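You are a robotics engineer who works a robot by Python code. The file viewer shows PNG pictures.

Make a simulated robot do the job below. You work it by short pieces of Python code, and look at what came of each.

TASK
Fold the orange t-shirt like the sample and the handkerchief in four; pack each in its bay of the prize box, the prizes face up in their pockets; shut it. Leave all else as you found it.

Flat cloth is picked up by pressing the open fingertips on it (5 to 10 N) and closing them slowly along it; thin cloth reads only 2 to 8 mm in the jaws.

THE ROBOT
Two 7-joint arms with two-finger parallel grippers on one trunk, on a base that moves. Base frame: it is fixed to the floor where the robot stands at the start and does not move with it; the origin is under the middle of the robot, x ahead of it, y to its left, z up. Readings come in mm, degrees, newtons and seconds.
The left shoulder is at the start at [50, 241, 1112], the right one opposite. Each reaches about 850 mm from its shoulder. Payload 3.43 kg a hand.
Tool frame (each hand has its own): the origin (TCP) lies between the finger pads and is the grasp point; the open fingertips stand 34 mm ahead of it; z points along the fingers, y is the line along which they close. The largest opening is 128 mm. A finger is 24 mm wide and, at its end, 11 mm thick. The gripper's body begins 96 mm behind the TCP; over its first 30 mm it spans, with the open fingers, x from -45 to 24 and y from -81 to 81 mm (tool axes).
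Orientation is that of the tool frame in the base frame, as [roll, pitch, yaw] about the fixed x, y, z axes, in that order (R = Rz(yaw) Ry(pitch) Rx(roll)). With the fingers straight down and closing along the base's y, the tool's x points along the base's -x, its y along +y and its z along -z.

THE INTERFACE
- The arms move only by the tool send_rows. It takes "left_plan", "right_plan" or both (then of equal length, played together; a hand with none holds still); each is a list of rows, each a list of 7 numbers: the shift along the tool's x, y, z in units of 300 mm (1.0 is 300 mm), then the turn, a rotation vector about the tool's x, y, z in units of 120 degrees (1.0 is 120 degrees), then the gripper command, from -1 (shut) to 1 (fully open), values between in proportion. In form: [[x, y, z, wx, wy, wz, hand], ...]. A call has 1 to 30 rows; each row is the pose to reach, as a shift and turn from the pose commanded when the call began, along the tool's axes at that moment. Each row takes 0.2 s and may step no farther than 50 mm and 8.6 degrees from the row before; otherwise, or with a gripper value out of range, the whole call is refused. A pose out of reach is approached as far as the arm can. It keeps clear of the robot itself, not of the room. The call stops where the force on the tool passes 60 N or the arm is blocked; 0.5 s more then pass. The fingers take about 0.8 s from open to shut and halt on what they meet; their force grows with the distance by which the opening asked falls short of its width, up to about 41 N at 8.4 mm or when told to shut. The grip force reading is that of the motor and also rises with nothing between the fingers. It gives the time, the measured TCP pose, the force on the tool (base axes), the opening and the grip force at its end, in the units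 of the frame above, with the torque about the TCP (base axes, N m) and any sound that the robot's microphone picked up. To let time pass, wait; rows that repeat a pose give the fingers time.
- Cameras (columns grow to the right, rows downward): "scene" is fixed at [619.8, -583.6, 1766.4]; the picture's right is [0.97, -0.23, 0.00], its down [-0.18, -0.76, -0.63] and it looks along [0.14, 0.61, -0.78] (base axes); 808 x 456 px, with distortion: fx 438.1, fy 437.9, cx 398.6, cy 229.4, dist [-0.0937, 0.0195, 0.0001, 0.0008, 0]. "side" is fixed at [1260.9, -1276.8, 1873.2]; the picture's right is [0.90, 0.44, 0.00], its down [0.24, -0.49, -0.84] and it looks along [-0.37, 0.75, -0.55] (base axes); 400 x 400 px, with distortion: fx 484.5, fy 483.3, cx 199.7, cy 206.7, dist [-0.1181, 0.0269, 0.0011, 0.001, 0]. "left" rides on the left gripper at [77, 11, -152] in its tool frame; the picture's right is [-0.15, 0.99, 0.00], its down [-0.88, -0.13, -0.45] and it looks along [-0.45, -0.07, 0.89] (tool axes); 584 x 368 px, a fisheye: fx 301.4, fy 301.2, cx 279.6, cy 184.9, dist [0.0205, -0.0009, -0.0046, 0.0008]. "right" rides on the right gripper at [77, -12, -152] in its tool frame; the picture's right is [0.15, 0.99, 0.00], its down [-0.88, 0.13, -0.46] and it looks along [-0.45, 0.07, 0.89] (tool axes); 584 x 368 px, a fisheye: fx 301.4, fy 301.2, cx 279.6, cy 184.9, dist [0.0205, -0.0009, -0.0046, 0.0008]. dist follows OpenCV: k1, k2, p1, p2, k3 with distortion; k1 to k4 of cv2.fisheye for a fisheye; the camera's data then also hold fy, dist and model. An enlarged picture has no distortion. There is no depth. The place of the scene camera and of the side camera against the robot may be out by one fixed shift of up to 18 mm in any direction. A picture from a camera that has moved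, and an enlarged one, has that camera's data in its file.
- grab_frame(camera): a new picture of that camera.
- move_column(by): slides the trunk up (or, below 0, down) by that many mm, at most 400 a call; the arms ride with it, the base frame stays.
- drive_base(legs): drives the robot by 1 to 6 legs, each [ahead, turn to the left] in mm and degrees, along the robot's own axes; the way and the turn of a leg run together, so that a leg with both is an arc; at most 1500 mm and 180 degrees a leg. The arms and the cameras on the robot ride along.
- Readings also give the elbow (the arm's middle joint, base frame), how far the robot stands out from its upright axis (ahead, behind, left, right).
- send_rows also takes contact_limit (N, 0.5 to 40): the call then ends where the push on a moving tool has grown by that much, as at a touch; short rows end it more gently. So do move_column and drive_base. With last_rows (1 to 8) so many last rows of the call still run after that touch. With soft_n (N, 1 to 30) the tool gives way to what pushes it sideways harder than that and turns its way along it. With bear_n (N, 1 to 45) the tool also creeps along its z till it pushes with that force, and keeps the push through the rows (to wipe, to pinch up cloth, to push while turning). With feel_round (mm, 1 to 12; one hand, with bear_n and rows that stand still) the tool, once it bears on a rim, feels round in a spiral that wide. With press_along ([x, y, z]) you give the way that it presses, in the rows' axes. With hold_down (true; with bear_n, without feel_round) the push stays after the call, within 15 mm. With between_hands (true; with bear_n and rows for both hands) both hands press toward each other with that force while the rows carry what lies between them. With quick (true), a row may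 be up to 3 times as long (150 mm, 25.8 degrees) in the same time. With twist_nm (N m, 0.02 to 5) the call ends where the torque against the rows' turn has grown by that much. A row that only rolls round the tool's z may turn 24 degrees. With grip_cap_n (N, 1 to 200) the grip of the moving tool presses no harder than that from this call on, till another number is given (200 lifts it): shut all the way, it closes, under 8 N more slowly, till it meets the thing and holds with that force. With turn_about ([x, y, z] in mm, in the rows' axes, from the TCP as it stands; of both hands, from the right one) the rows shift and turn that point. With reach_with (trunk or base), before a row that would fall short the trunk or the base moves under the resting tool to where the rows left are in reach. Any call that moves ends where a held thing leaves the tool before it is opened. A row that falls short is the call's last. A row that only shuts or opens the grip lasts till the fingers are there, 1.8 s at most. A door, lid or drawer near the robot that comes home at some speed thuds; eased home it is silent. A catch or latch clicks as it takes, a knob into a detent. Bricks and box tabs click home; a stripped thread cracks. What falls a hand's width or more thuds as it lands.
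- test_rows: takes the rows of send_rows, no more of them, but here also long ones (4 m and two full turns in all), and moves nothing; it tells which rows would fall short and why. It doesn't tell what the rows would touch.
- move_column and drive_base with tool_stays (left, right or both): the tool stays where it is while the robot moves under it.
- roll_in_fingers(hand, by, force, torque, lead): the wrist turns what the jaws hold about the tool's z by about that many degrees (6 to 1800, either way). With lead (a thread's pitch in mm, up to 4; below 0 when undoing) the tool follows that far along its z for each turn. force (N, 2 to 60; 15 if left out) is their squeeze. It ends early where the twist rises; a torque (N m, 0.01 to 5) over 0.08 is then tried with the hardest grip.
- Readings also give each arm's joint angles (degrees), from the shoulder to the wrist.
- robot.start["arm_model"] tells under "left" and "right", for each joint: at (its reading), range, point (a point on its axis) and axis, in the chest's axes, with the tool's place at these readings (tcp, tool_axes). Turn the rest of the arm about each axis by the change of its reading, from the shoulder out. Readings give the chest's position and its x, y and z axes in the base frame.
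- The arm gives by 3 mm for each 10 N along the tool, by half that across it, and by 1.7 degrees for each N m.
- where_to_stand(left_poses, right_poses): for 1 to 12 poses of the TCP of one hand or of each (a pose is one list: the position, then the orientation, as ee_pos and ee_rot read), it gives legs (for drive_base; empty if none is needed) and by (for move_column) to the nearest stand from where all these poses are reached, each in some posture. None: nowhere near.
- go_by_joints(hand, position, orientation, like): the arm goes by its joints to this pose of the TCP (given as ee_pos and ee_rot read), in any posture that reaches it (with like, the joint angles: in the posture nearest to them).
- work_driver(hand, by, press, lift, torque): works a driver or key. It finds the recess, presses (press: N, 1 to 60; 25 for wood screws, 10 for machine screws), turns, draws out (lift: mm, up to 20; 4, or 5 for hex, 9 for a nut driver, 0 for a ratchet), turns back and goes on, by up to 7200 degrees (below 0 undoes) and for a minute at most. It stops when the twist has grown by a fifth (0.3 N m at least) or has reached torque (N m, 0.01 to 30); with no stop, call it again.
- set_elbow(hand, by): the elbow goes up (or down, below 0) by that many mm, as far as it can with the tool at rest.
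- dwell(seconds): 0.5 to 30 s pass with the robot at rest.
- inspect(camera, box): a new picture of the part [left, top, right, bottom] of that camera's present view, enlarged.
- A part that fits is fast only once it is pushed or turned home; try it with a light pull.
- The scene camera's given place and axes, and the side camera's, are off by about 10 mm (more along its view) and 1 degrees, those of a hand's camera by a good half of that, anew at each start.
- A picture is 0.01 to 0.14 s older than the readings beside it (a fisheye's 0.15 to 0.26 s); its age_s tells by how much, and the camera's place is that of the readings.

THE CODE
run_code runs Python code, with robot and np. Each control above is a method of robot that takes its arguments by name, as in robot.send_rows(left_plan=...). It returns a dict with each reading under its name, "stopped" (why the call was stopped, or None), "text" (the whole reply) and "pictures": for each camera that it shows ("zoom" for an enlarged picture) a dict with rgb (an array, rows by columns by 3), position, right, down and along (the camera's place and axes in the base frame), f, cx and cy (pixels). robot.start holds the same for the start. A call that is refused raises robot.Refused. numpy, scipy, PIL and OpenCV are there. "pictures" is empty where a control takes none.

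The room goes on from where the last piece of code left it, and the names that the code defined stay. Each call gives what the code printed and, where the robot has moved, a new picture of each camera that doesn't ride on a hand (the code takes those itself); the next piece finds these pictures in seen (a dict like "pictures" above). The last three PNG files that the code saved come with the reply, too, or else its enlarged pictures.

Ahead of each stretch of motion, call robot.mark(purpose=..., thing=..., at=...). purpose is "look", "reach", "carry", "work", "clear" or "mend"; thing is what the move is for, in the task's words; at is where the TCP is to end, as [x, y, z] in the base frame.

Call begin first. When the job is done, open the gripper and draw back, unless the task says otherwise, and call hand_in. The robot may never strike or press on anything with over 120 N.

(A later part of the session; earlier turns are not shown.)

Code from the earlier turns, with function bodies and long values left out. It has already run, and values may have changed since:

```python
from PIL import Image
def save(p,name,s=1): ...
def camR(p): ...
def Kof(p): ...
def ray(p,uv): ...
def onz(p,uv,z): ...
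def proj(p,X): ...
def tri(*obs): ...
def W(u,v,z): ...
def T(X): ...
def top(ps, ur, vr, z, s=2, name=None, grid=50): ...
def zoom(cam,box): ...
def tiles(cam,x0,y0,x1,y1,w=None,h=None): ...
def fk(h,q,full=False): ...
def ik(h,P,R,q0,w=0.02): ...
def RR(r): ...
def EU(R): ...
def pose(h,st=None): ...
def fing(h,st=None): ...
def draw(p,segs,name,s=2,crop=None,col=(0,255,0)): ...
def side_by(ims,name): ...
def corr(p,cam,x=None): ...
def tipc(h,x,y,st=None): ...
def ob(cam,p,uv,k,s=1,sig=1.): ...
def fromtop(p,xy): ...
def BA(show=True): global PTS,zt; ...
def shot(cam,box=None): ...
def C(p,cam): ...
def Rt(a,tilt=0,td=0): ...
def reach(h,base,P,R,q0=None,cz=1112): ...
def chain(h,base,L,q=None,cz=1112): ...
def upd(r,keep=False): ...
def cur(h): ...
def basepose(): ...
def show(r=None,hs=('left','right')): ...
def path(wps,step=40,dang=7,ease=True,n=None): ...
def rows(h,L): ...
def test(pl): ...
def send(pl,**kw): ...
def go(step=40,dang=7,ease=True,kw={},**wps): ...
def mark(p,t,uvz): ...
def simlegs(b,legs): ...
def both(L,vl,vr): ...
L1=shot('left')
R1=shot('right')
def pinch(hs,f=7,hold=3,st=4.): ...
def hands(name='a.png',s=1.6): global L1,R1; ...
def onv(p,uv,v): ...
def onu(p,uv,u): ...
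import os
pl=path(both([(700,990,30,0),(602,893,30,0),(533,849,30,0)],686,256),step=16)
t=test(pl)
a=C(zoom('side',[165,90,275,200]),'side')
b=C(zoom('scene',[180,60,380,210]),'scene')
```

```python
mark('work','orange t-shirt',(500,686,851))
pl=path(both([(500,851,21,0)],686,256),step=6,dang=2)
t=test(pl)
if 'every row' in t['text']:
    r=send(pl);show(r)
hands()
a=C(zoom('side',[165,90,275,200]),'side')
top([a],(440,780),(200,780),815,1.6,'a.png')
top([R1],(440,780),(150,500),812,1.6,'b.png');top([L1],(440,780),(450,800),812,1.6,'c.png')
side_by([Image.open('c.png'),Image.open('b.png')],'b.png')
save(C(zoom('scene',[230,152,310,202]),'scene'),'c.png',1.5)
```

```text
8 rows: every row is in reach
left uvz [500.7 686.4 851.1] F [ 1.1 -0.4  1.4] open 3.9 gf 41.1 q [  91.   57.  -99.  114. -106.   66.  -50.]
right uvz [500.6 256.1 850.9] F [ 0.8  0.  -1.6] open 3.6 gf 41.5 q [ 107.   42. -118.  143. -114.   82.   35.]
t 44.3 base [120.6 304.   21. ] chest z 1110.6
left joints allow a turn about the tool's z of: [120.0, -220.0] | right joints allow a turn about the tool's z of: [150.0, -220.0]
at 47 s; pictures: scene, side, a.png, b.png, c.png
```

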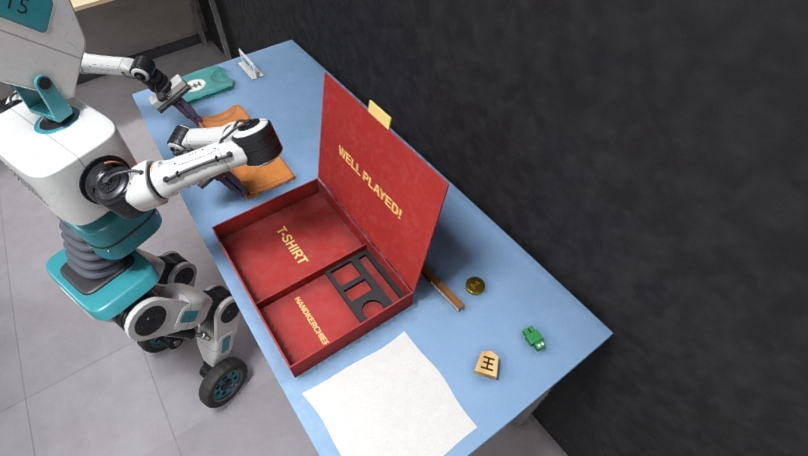

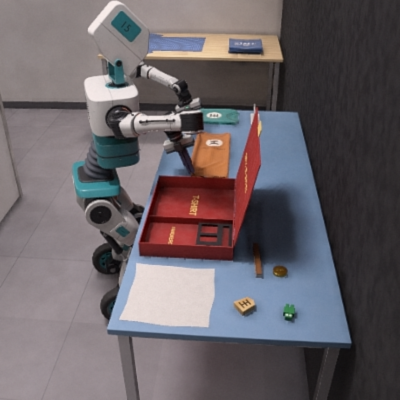

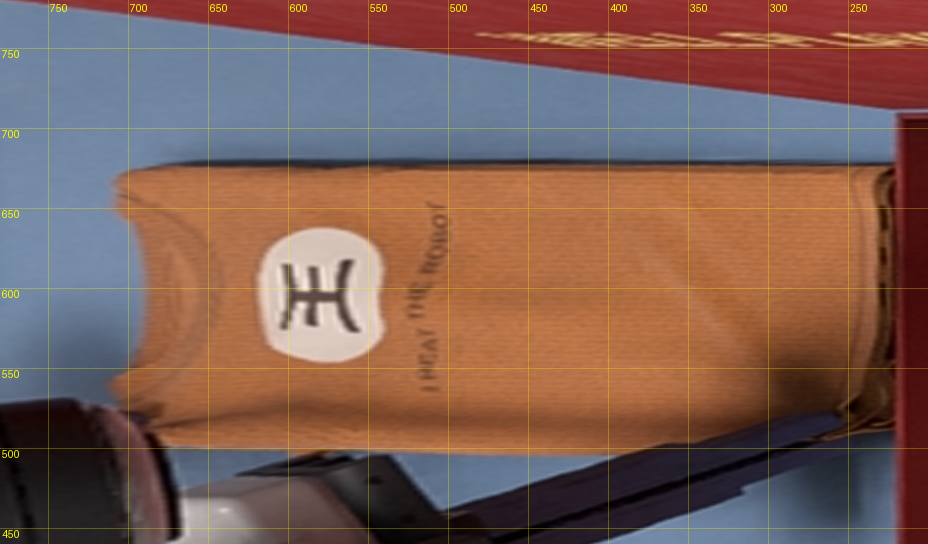

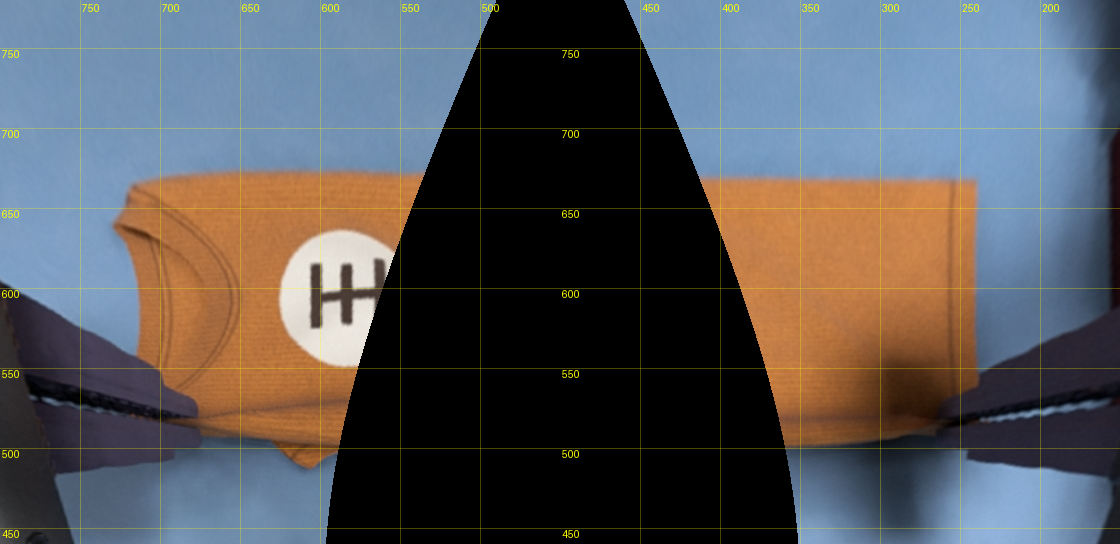

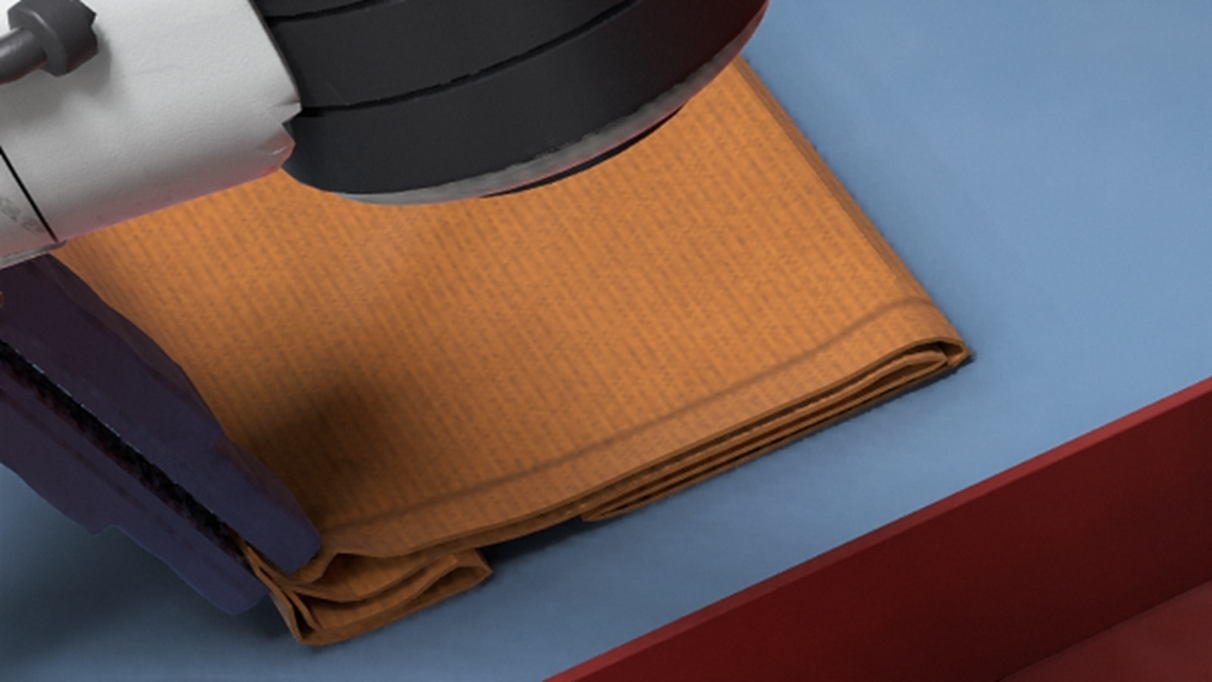

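```python
show()
mark('mend','orange t-shirt',(718,686,1036))
pl=path(both([(560,922,26,0),(650,993,30,0),(718,1036,30,0)],686,256),step=18)
t=test(pl)
if 'every row' in t['text']:
    r=send(pl);show(r)
hands()
a=C(zoom('side',[165,90,275,200]),'side');b=C(zoom('scene',[220,100,350,195]),'scene')
save(a,'b.png',2);save(b,'c.png',1.3)
```

```text
left uvz [500.7 686.4 851.1] F [ 1.1 -0.4  1.4] open 3.9 gf 41.1 q [  91.   57.  -99.  114. -106.   66.  -50.]
right uvz [500.6 256.1 850.9] F [ 0.8  0.  -1.6] open 3.6 gf 41.5 q [ 107.   42. -118.  143. -114.   82.   35.]
t 44.3 base [120.6 304.   21. ] chest z 1110.6
19 rows: every row is in reach
left uvz [ 718.   686.1 1036.2] F [-0.6  0.4 -0.7] open 3.8 gf 40.9 q [103.  22. -88.  58. -91.  72. -75.]
right uvz [ 718.5  256.1 1035.9] F [-1.3  1.3  0. ] open 3.6 gf 40.5 q [ 123.   47. -108.  105.  -97.   84.  -13.]
t 52.0 base [120.6 304.   21. ] chest z 1111.6
left joints allow a turn about the tool's z of: [90.0, -240.0] | right joints allow a turn about the tool's z of: [180.0, -160.0]
at 53 s; pictures: scene, side, a.png, b.png, c.png
```

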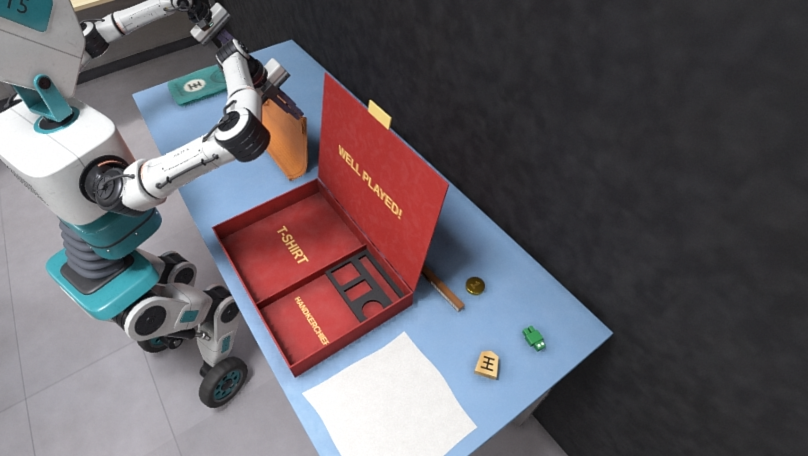

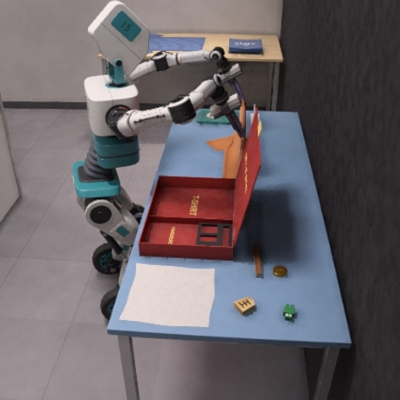

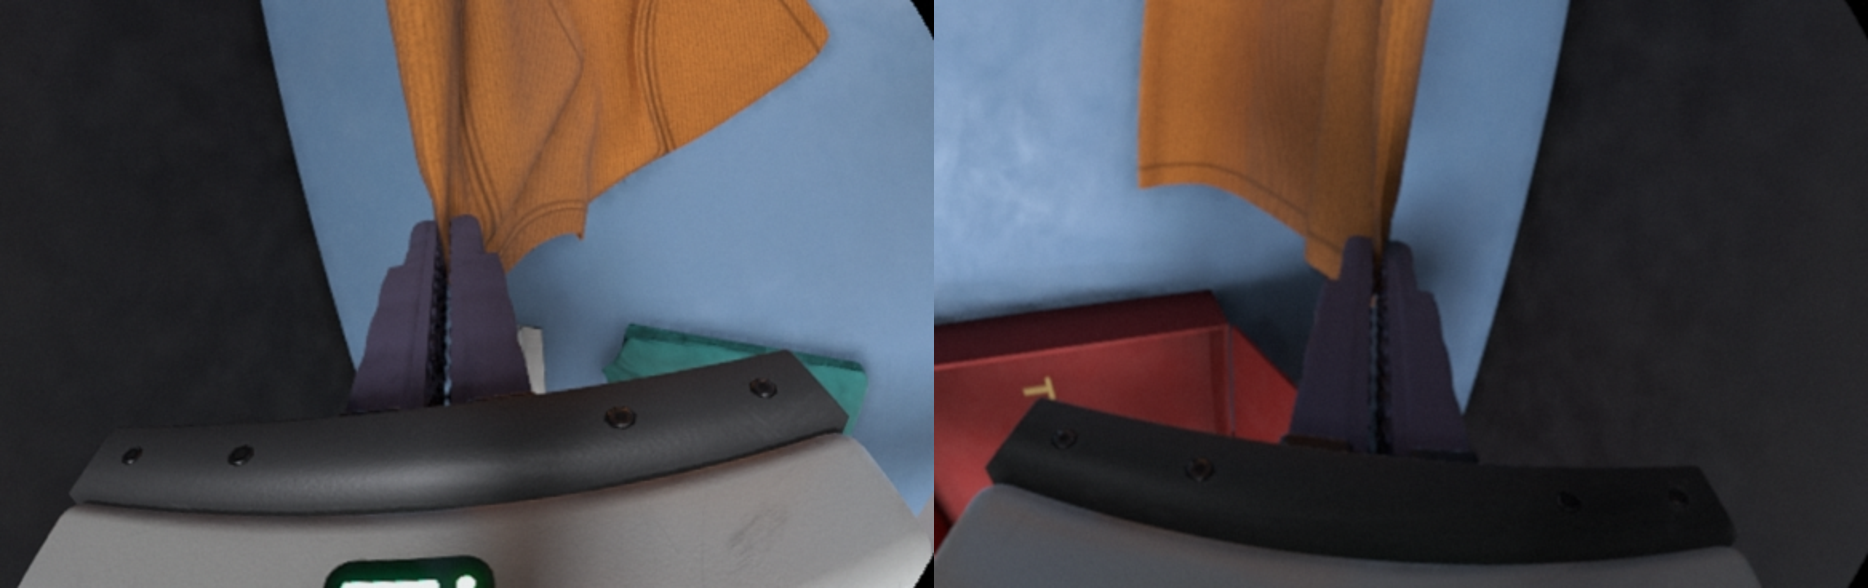

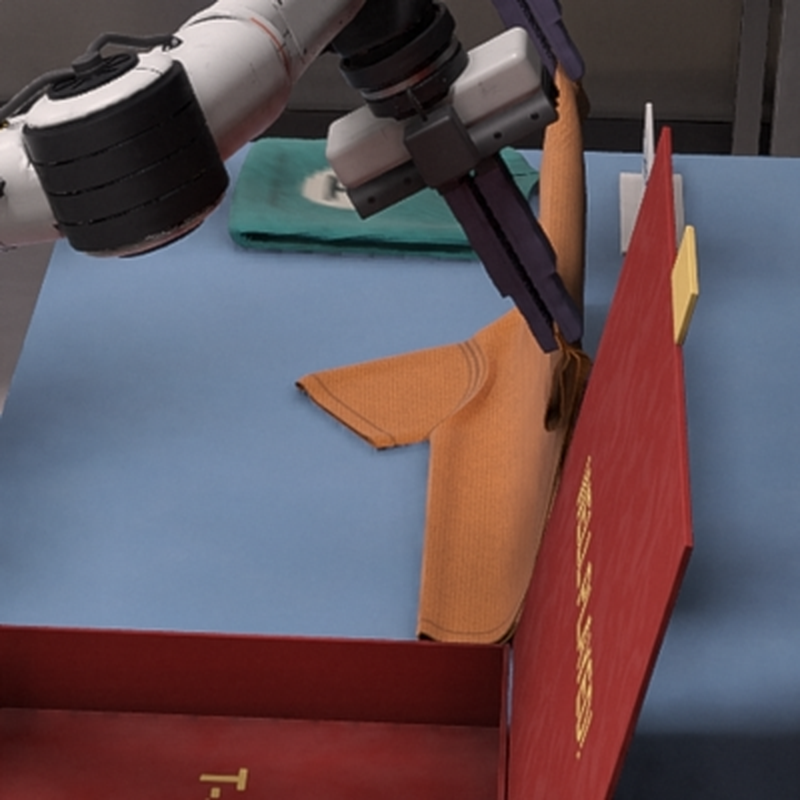

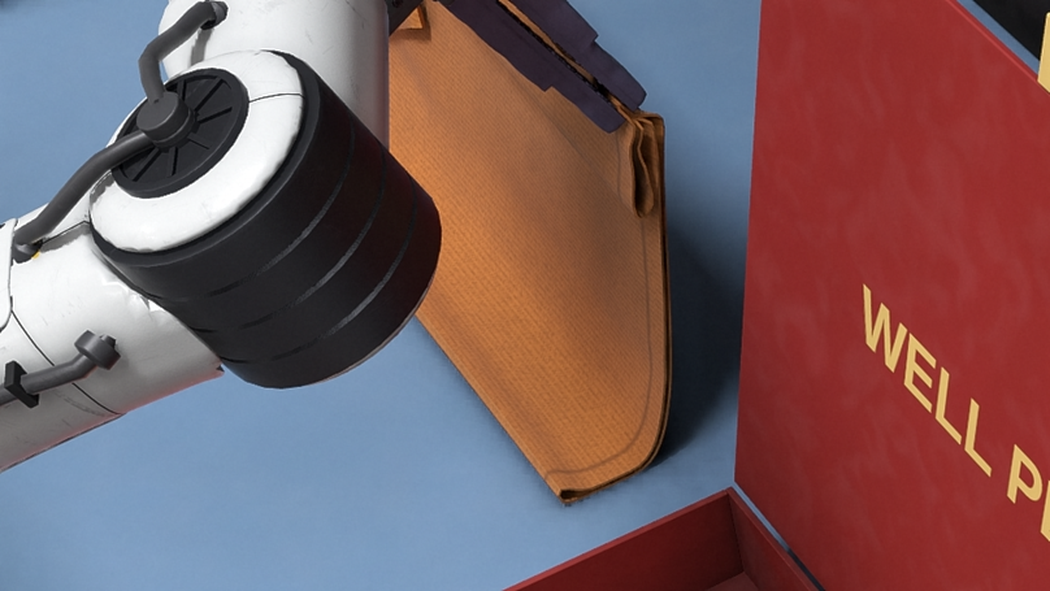

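```python
mark('work','orange t-shirt',(505,686,851))
pl=path(both([(687,1012,30,0),(578,897,28,0),(508,851,23,0)],686,256),step=16)
t=test(pl)
if 'every row' in t['text']:
    r=send(pl);show(r)
hands()
a=C(zoom('side',[165,90,275,200]),'side')
top([a],(440,780),(200,780),815,1.6,'a.png')
top([R1],(440,780),(150,500),812,1.6,'b.png');top([L1],(440,780),(450,800),812,1.6,'c.png')
side_by([Image.open('c.png'),Image.open('b.png')],'b.png')
save(C(zoom('scene',[230,152,310,202]),'scene'),'c.png',1.5)
```

```text
20 rows: every row is in reach
left uvz [508.3 685.8 850.5] F [ 1.3 -0.1  1.3] open 3.8 gf 41.0 q [  91.   56. -100.  114. -108.   63.  -49.]
right uvz [507.9 255.6 850.5] F [ 0.3  1.4 -1.7] open 3.6 gf 41.0 q [ 106.   42. -118.  143. -116.   83.   35.]
t 57.1 base [120.6 304.   21. ] chest z 1112.4
left joints allow a turn about the tool's z of: [120.0, -220.0] | right joints allow a turn about the tool's z of: [150.0, -220.0]
at 57 s; pictures: scene, side, a.png, b.png, c.png
```

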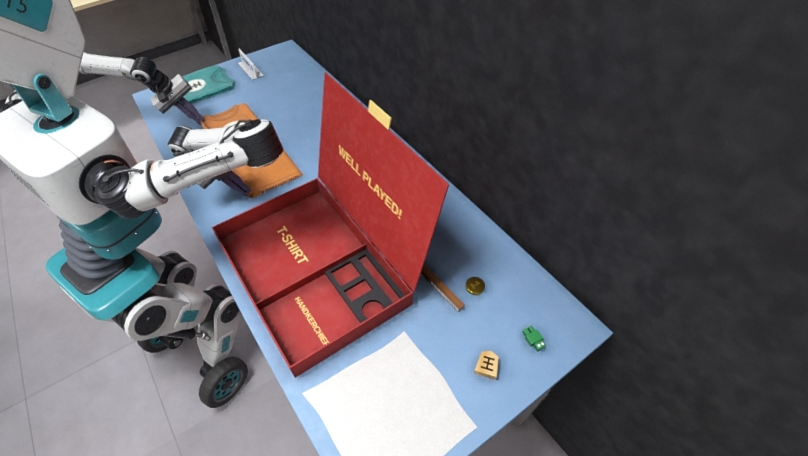

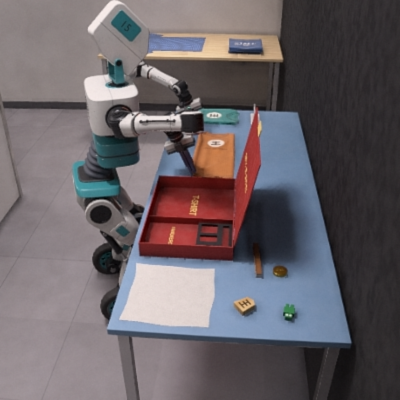

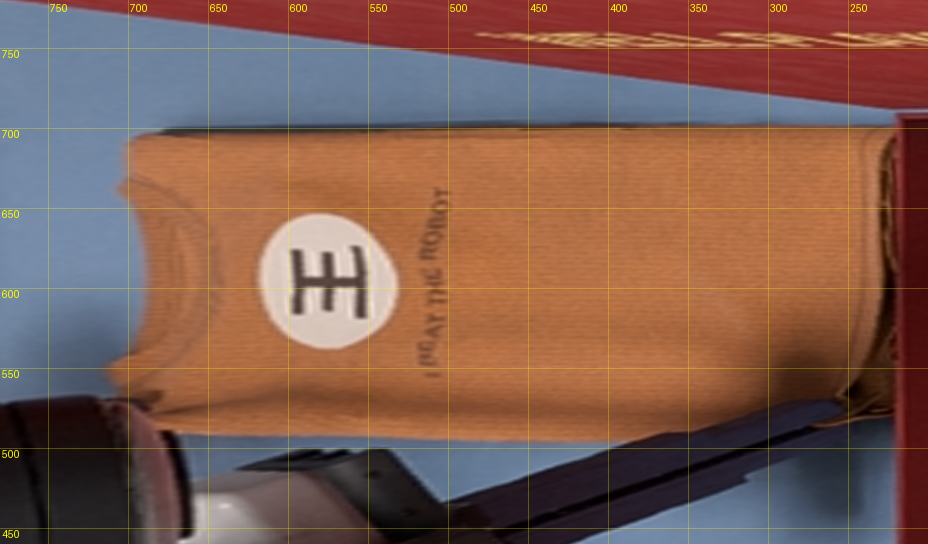

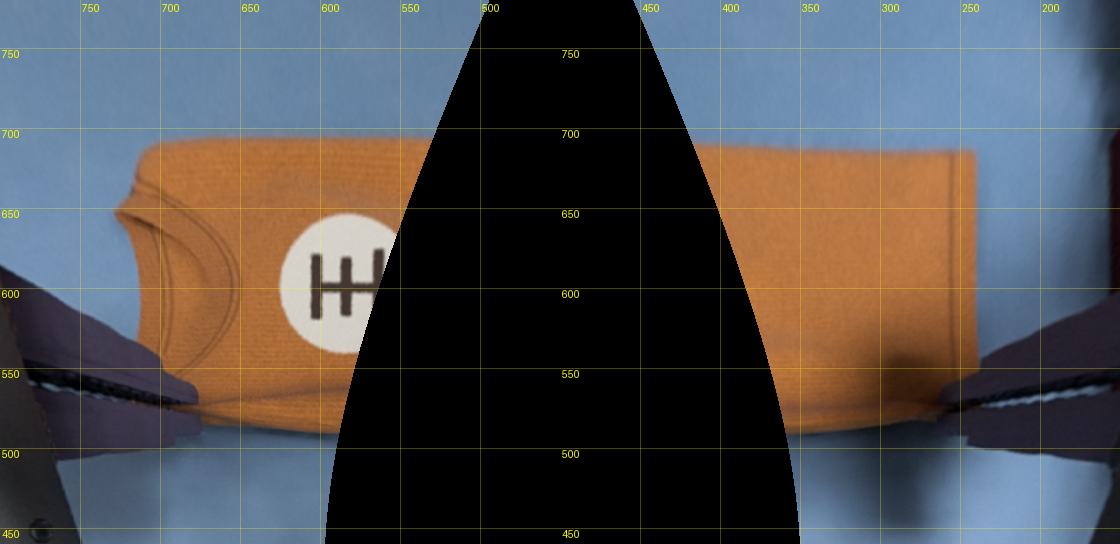

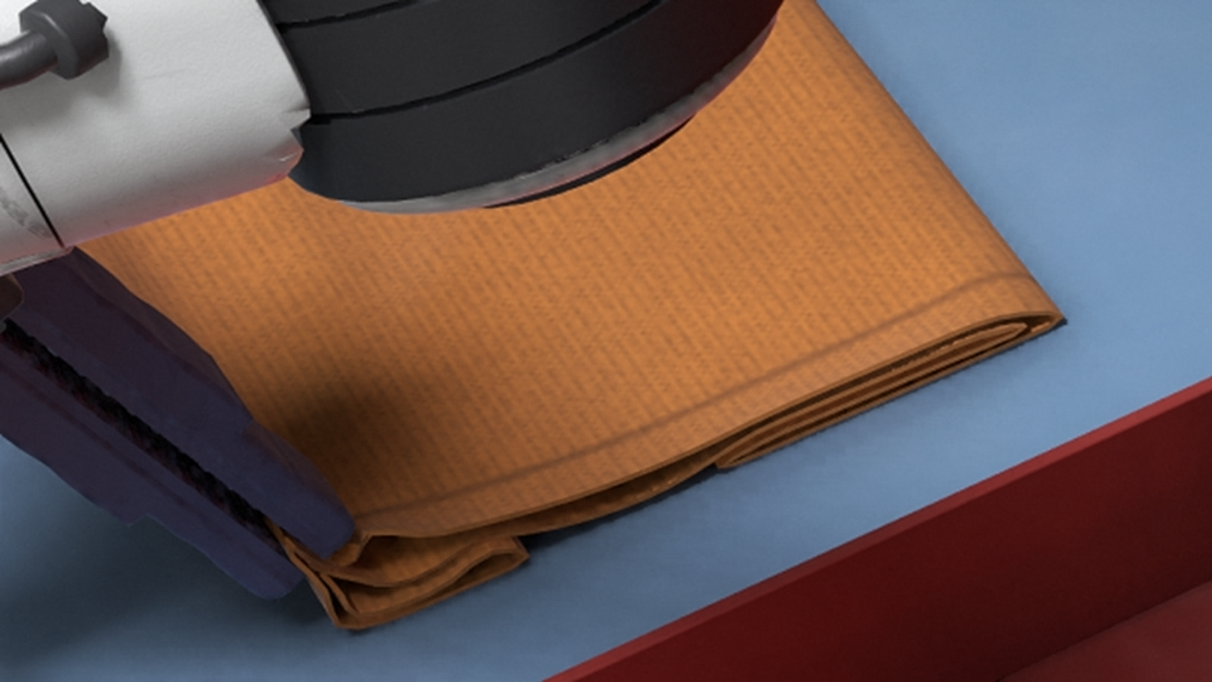

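```python
mark('clear','orange t-shirt',(498,686,915))
r=send({h:[(cur(h)[0],cur(h)[1],g) for g in (14,28)] for h in ('left','right')})
go(step=22,**both([(499,880,18,32),(505,915,10,44)],686,256))
a=C(zoom('side',[165,90,275,200]),'side')
top([a],(440,780),(200,780),812,1.6,'a.png')
hands('b.png')
save(C(zoom('scene',[230,152,310,202]),'scene'),'c.png',1.5)
pl=path(dict(left=[((521,560,920),Rt(-35),50),((521,475,865),Rt(0),50),((521,475,842),Rt(0),50)],right=[((660,400,920),Rt(35),50),((683,475,865),Rt(0),50),((683,475,842),Rt(0),50)]))
t=test(pl)
```

```text
left uvz [505.5 686.3 915. ] F [-0.2  0.2 -1.1] open 44.9 gf 0.0 q [ 99.  49. -96. 103. -89.  81. -57.]
right uvz [505.2 255.5 915.1] F [ 1.  -1.1 -1.9] open 44.6 gf 0.0 q [ 114.   49. -107.  136.  -88.   83.   16.]
t 60.1 base [120.6 304.   21. ] chest z 1112.4
left joints allow a turn about the tool's z of: [110.0, -230.0] | right joints allow a turn about the tool's z of: [150.0, -180.0]
16 rows: every row is in reach
at 60 s; pictures: scene, side, a.png, b.png, c.png
```

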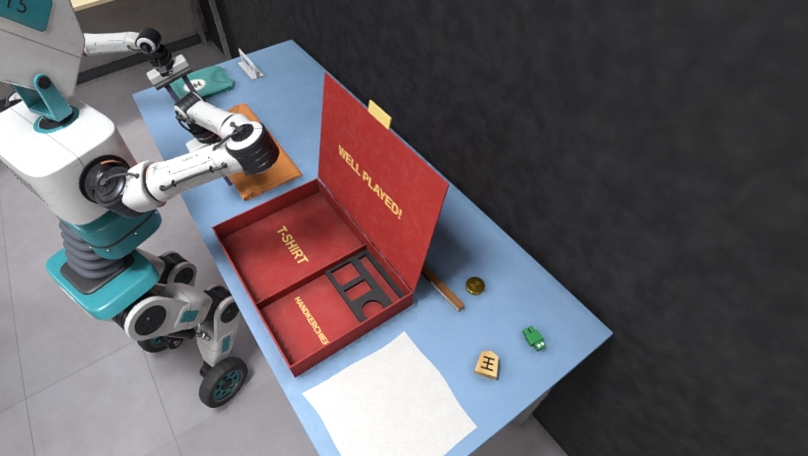

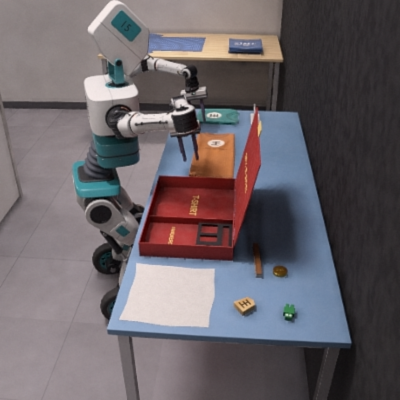

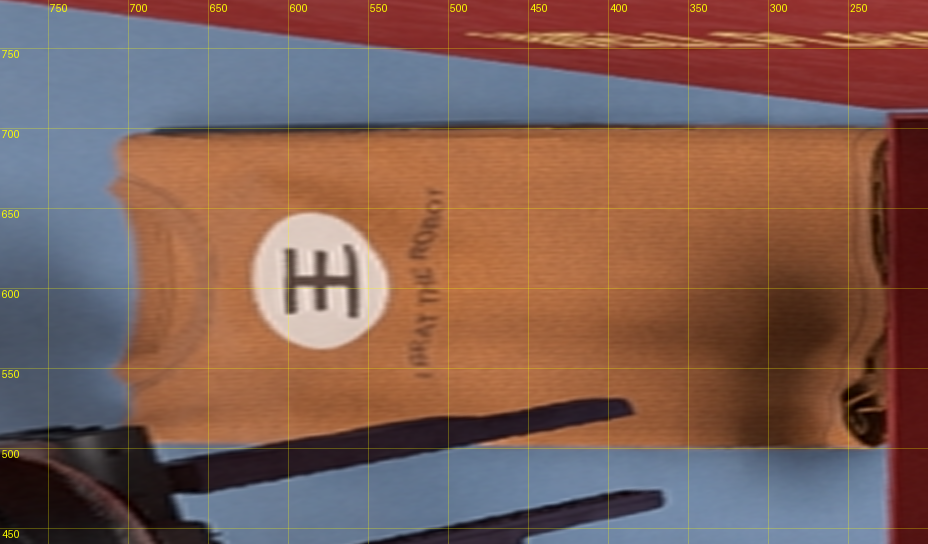

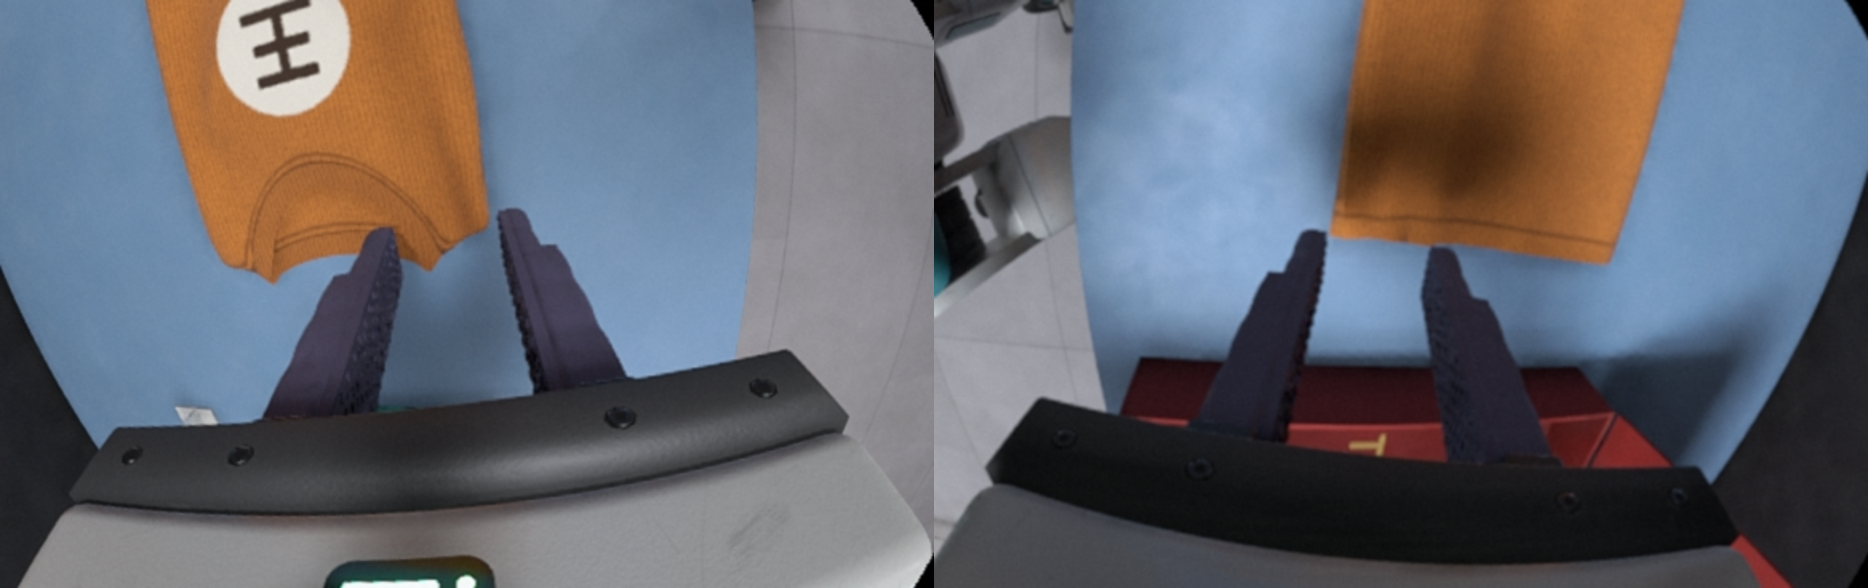

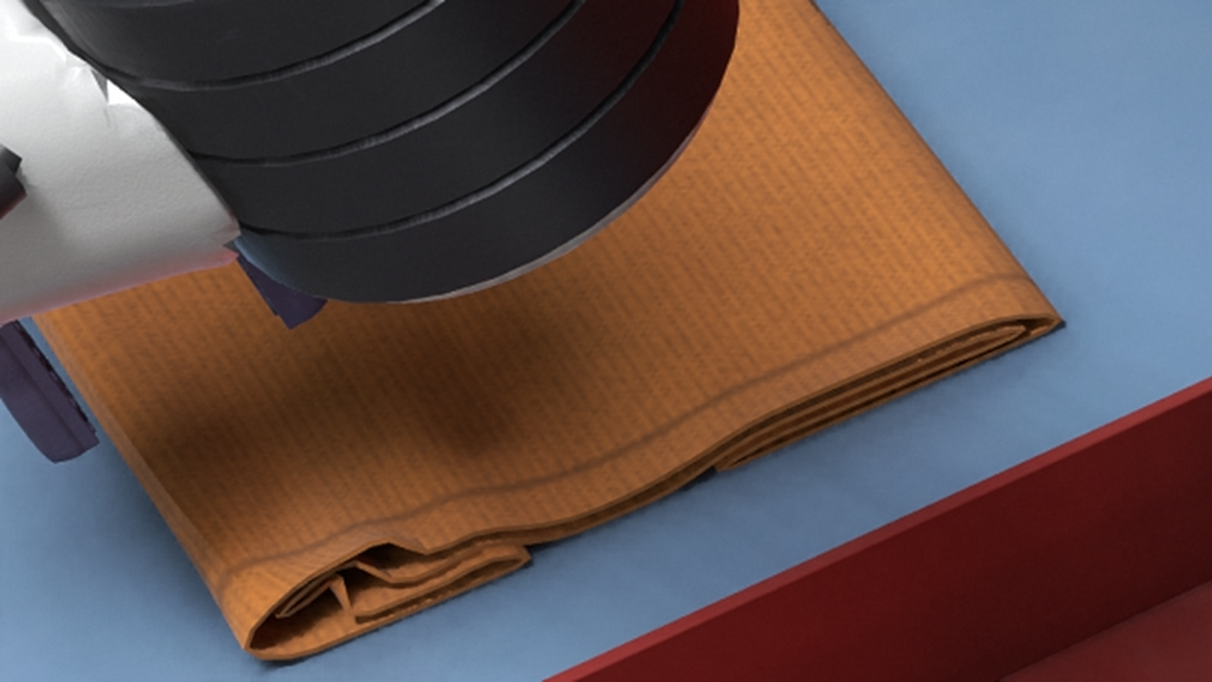

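```python
for n,uv in dict(collar1=(272,282),collar2=(431,271),sh_far=(228,267),sh_near=(486,228)).items(): print(n,T(onz(L1,np.array(uv)/1.6,808)))
for n,uv in dict(hem_near=(1333,235),hem_far=(1609,264)).items(): print(n,T(onz(R1,(np.array(uv)-[934,0])/1.6,808)))
vm=473
mark('reach','orange t-shirt',(518,vm,842))
pl=path(dict(left=[((518,560,915),Rt(-35),52),((518,vm,880),Rt(-3),54),((518,vm,857),Rt(0),54)],right=[((655,395,915),Rt(35),52),((681,vm,880),Rt(3),54),((681,vm,857),Rt(0),54)]))
t=test(pl)
if 'every row' in t['text']:
    r=send(pl);show(r)
hands()
save(C(zoom('side',[165,90,275,200]),'side'),'b.png',2)
```

```text
collar1 [655.3 730.2 808. ]
collar2 [541.7 730.7 808. ]
sh_far [688.8 715.8 808. ]
sh_near [505.  706.1 808. ]
hem_near [501.1 238.7 808. ]
hem_far [693.6 238.  808. ]
16 rows: every row is in reach
left uvz [518.5 473.  856.8] F [ 0.3 -0.2  1.2] open 54.0 gf 0.0 q [  97.   14. -102.   93.  -84.   80.   57.]
right uvz [680.1 473.4 856.5] F [-0.7  0.3  0.5] open 53.6 gf 0.0 q [  96.    3. -109.   50.  -74.   80.   65.]
t 63.8 base [120.6 304.   21. ] chest z 1111.4
left joints allow a turn about the tool's z of: [230.0, -140.0] | right joints allow a turn about the tool's z of: [110.0, -230.0]
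at 64 s; pictures: scene, side, a.png, b.png
```

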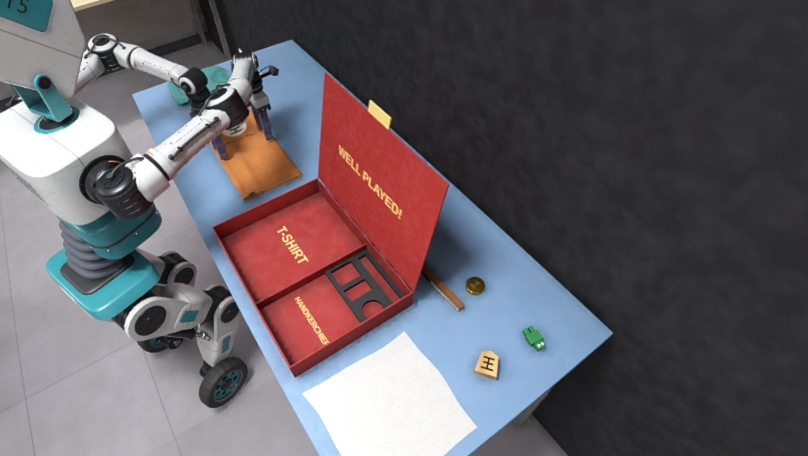

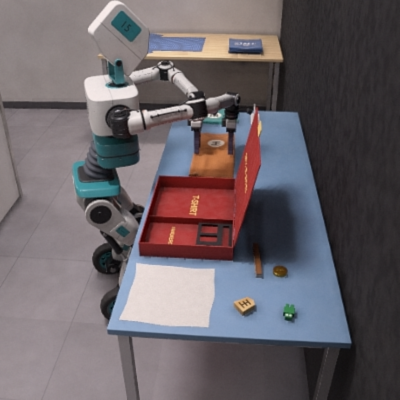

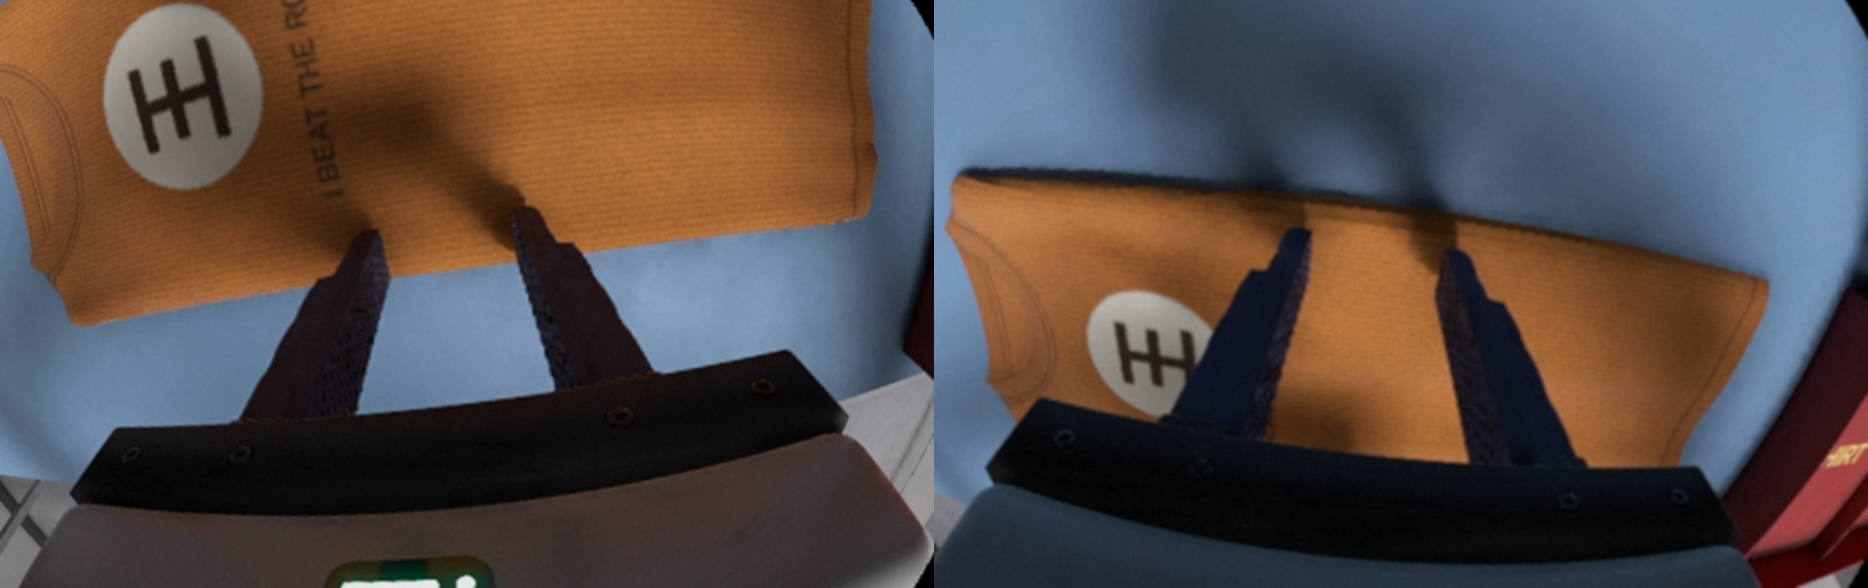

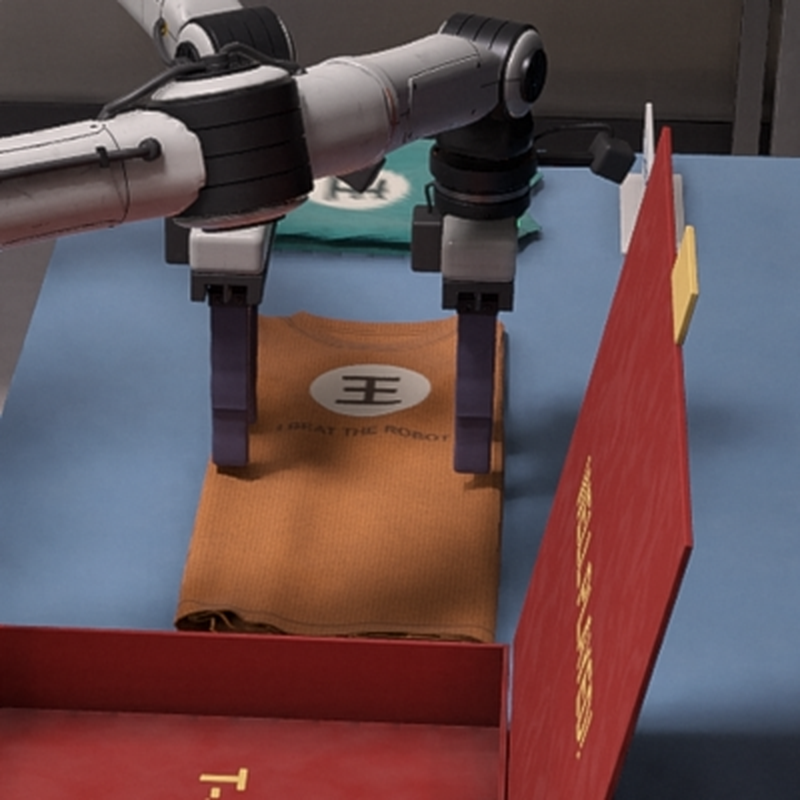

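```python
mark('work','orange t-shirt',(518,vm,840))
r=send(path(dict(left=[((518,vm,830),Rt(0),54)],right=[((680,vm,830),Rt(0),54)]),step=4,ease=False),contact_limit=5);show(r)
r=pinch(['left','right'],f=8,hold=4)
hands()
save(C(zoom('side',[180,115,250,185]),'side'),'b.png',2)
```

```text
STOPPED: stopped in row 7 (left hand): the force on the tool changed by as much as was asked; the commanded pose now lies on the row's line, as far along as the tool got
left uvz [518.4 472.6 839.8] F [-0.2  0.9  3.3] open 53.8 gf 0.0 q [  95.   14. -103.   93.  -85.   78.   57.]
right uvz [680.5 473.1 839.3] F [0.5 0.4 1.7] open 53.6 gf 0.2 q [  94.    3. -109.   49.  -74.   79.   65.]
t 65.7 base [120.6 304.   21. ] chest z 1111.3
left joints allow a turn about the tool's z of: [230.0, -110.0] | right joints allow a turn about the tool's z of: [110.0, -230.0] | stopped in row 7 (left hand): the force on the tool changed by as much as was asked; the commanded pose now lies on the row's line, as far along as the tool got
left uvz [518.5 472.6 838.9] F [ 0.9 -1.9  8.1] open 8.3 gf 10.2 q [  95.   14. -103.   94.  -86.   78.   57.]
right uvz [679.9 473.3 838.5] F [ 1.2 -0.7  7.1] open 8.3 gf 8.4 q [  94.    3. -109.   50.  -74.   79.   65.]
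t 74.7 base [120.6 304.   21. ] chest z 1111.4
left joints allow a turn about the tool's z of: [230.0, -110.0] | right joints allow a turn about the tool's z of: [110.0, -230.0]
at 75 s; pictures: scene, side, a.png, b.png
```

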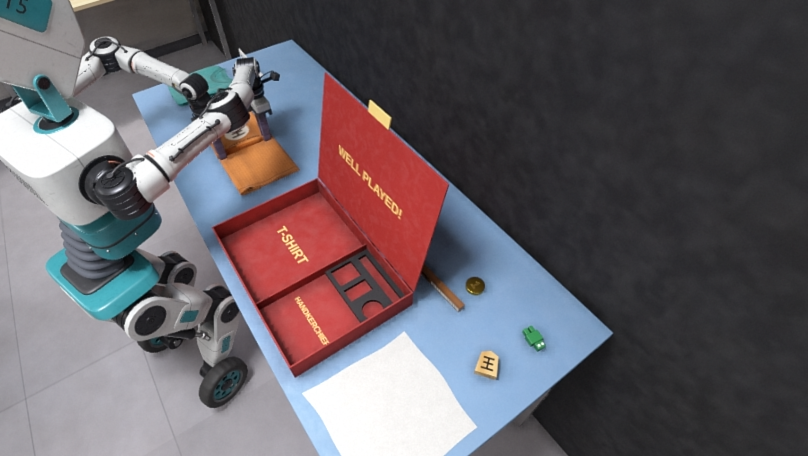

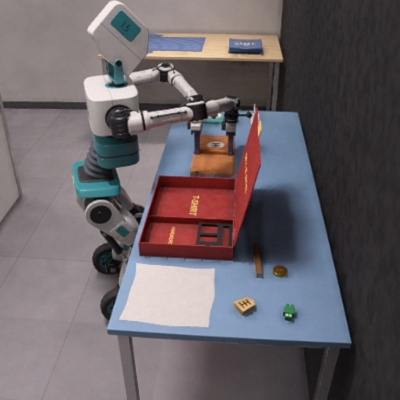

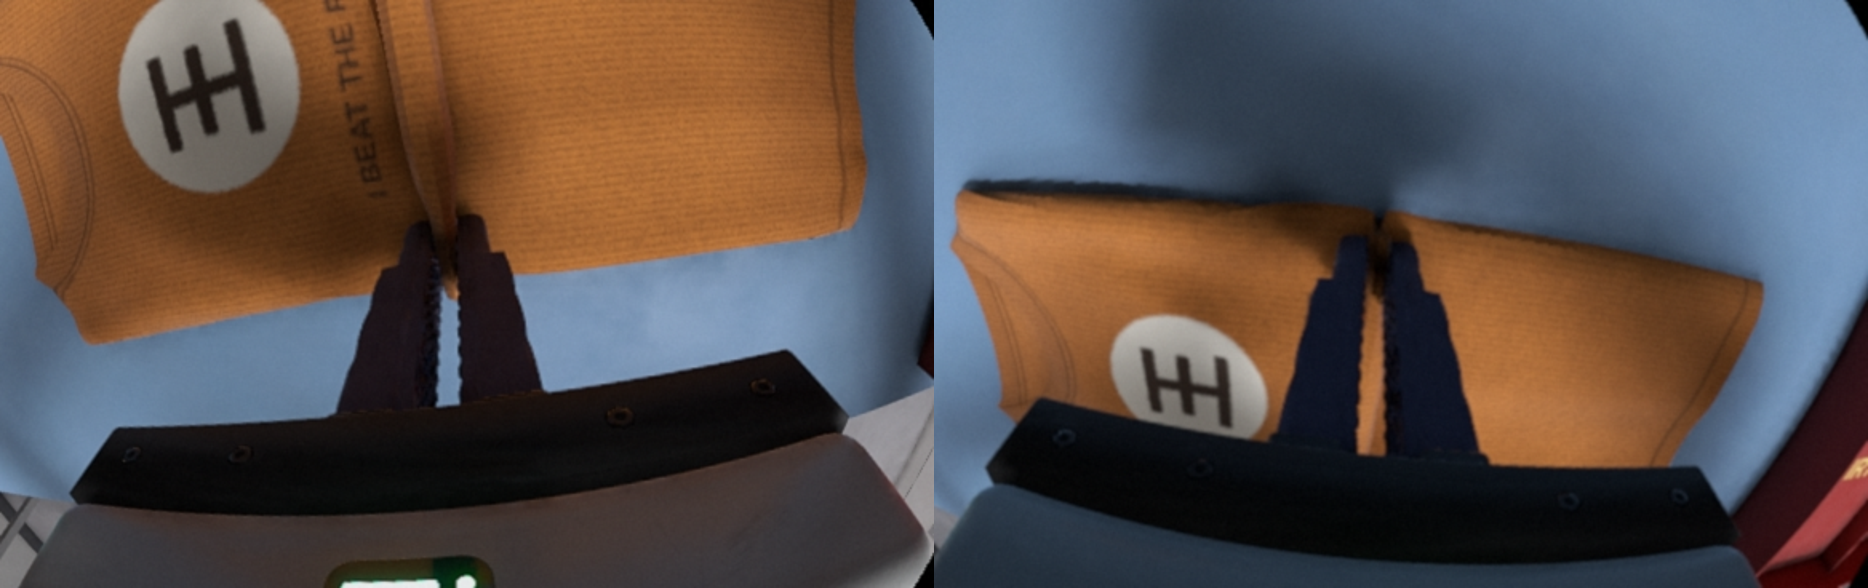

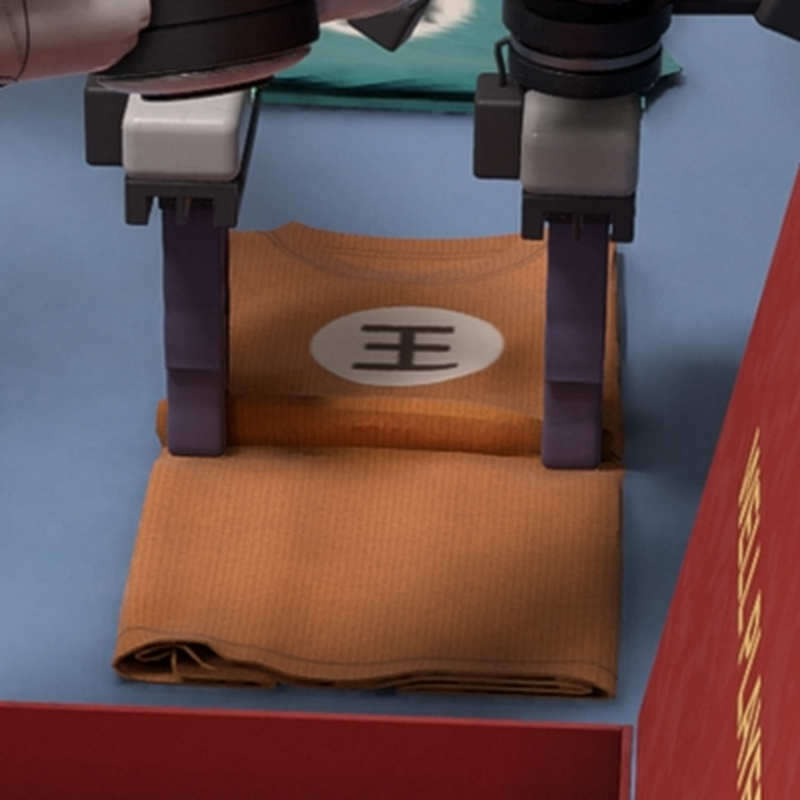

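```python
def pair(L,half=81.):
    o=dict(left=[],right=[])
    for u,v,z,ph,tilt,g in L:
        d=np.array([np.cos(np.radians(ph)),np.sin(np.radians(ph))])
        o['left'].append(((u-half*d[0],v-half*d[1],z),Rt(ph,tilt,ph+90),g));o['right'].append(((u+half*d[0],v+half*d[1],z),Rt(ph,tilt,ph+90),g))
    return o
mark('work','orange t-shirt',(518,vm,900))
go(step=15,**pair([(599,vm,900,0,0,0)]))
hands()
save(C(zoom('side',[180,115,250,185]),'side'),'b.png',2)
```

```text
left uvz [518.3 473.3 896.4] F [ 1.1 -1.  -1. ] open 8.3 gf 10.2 q [100.  14. -98.  93. -80.  84.  57.]
right uvz [680.1 472.6 895.8] F [ 1.  -0.4 -1.1] open 8.2 gf 8.3 q [ 100.    4. -106.   50.  -72.   84.   65.]
t 76.8 base [120.6 304.   21. ] chest z 1111.4
left joints allow a turn about the tool's z of: [230.0, -140.0] | right joints allow a turn about the tool's z of: [110.0, -230.0]
at 77 s; pictures: scene, side, a.png, b.png
```

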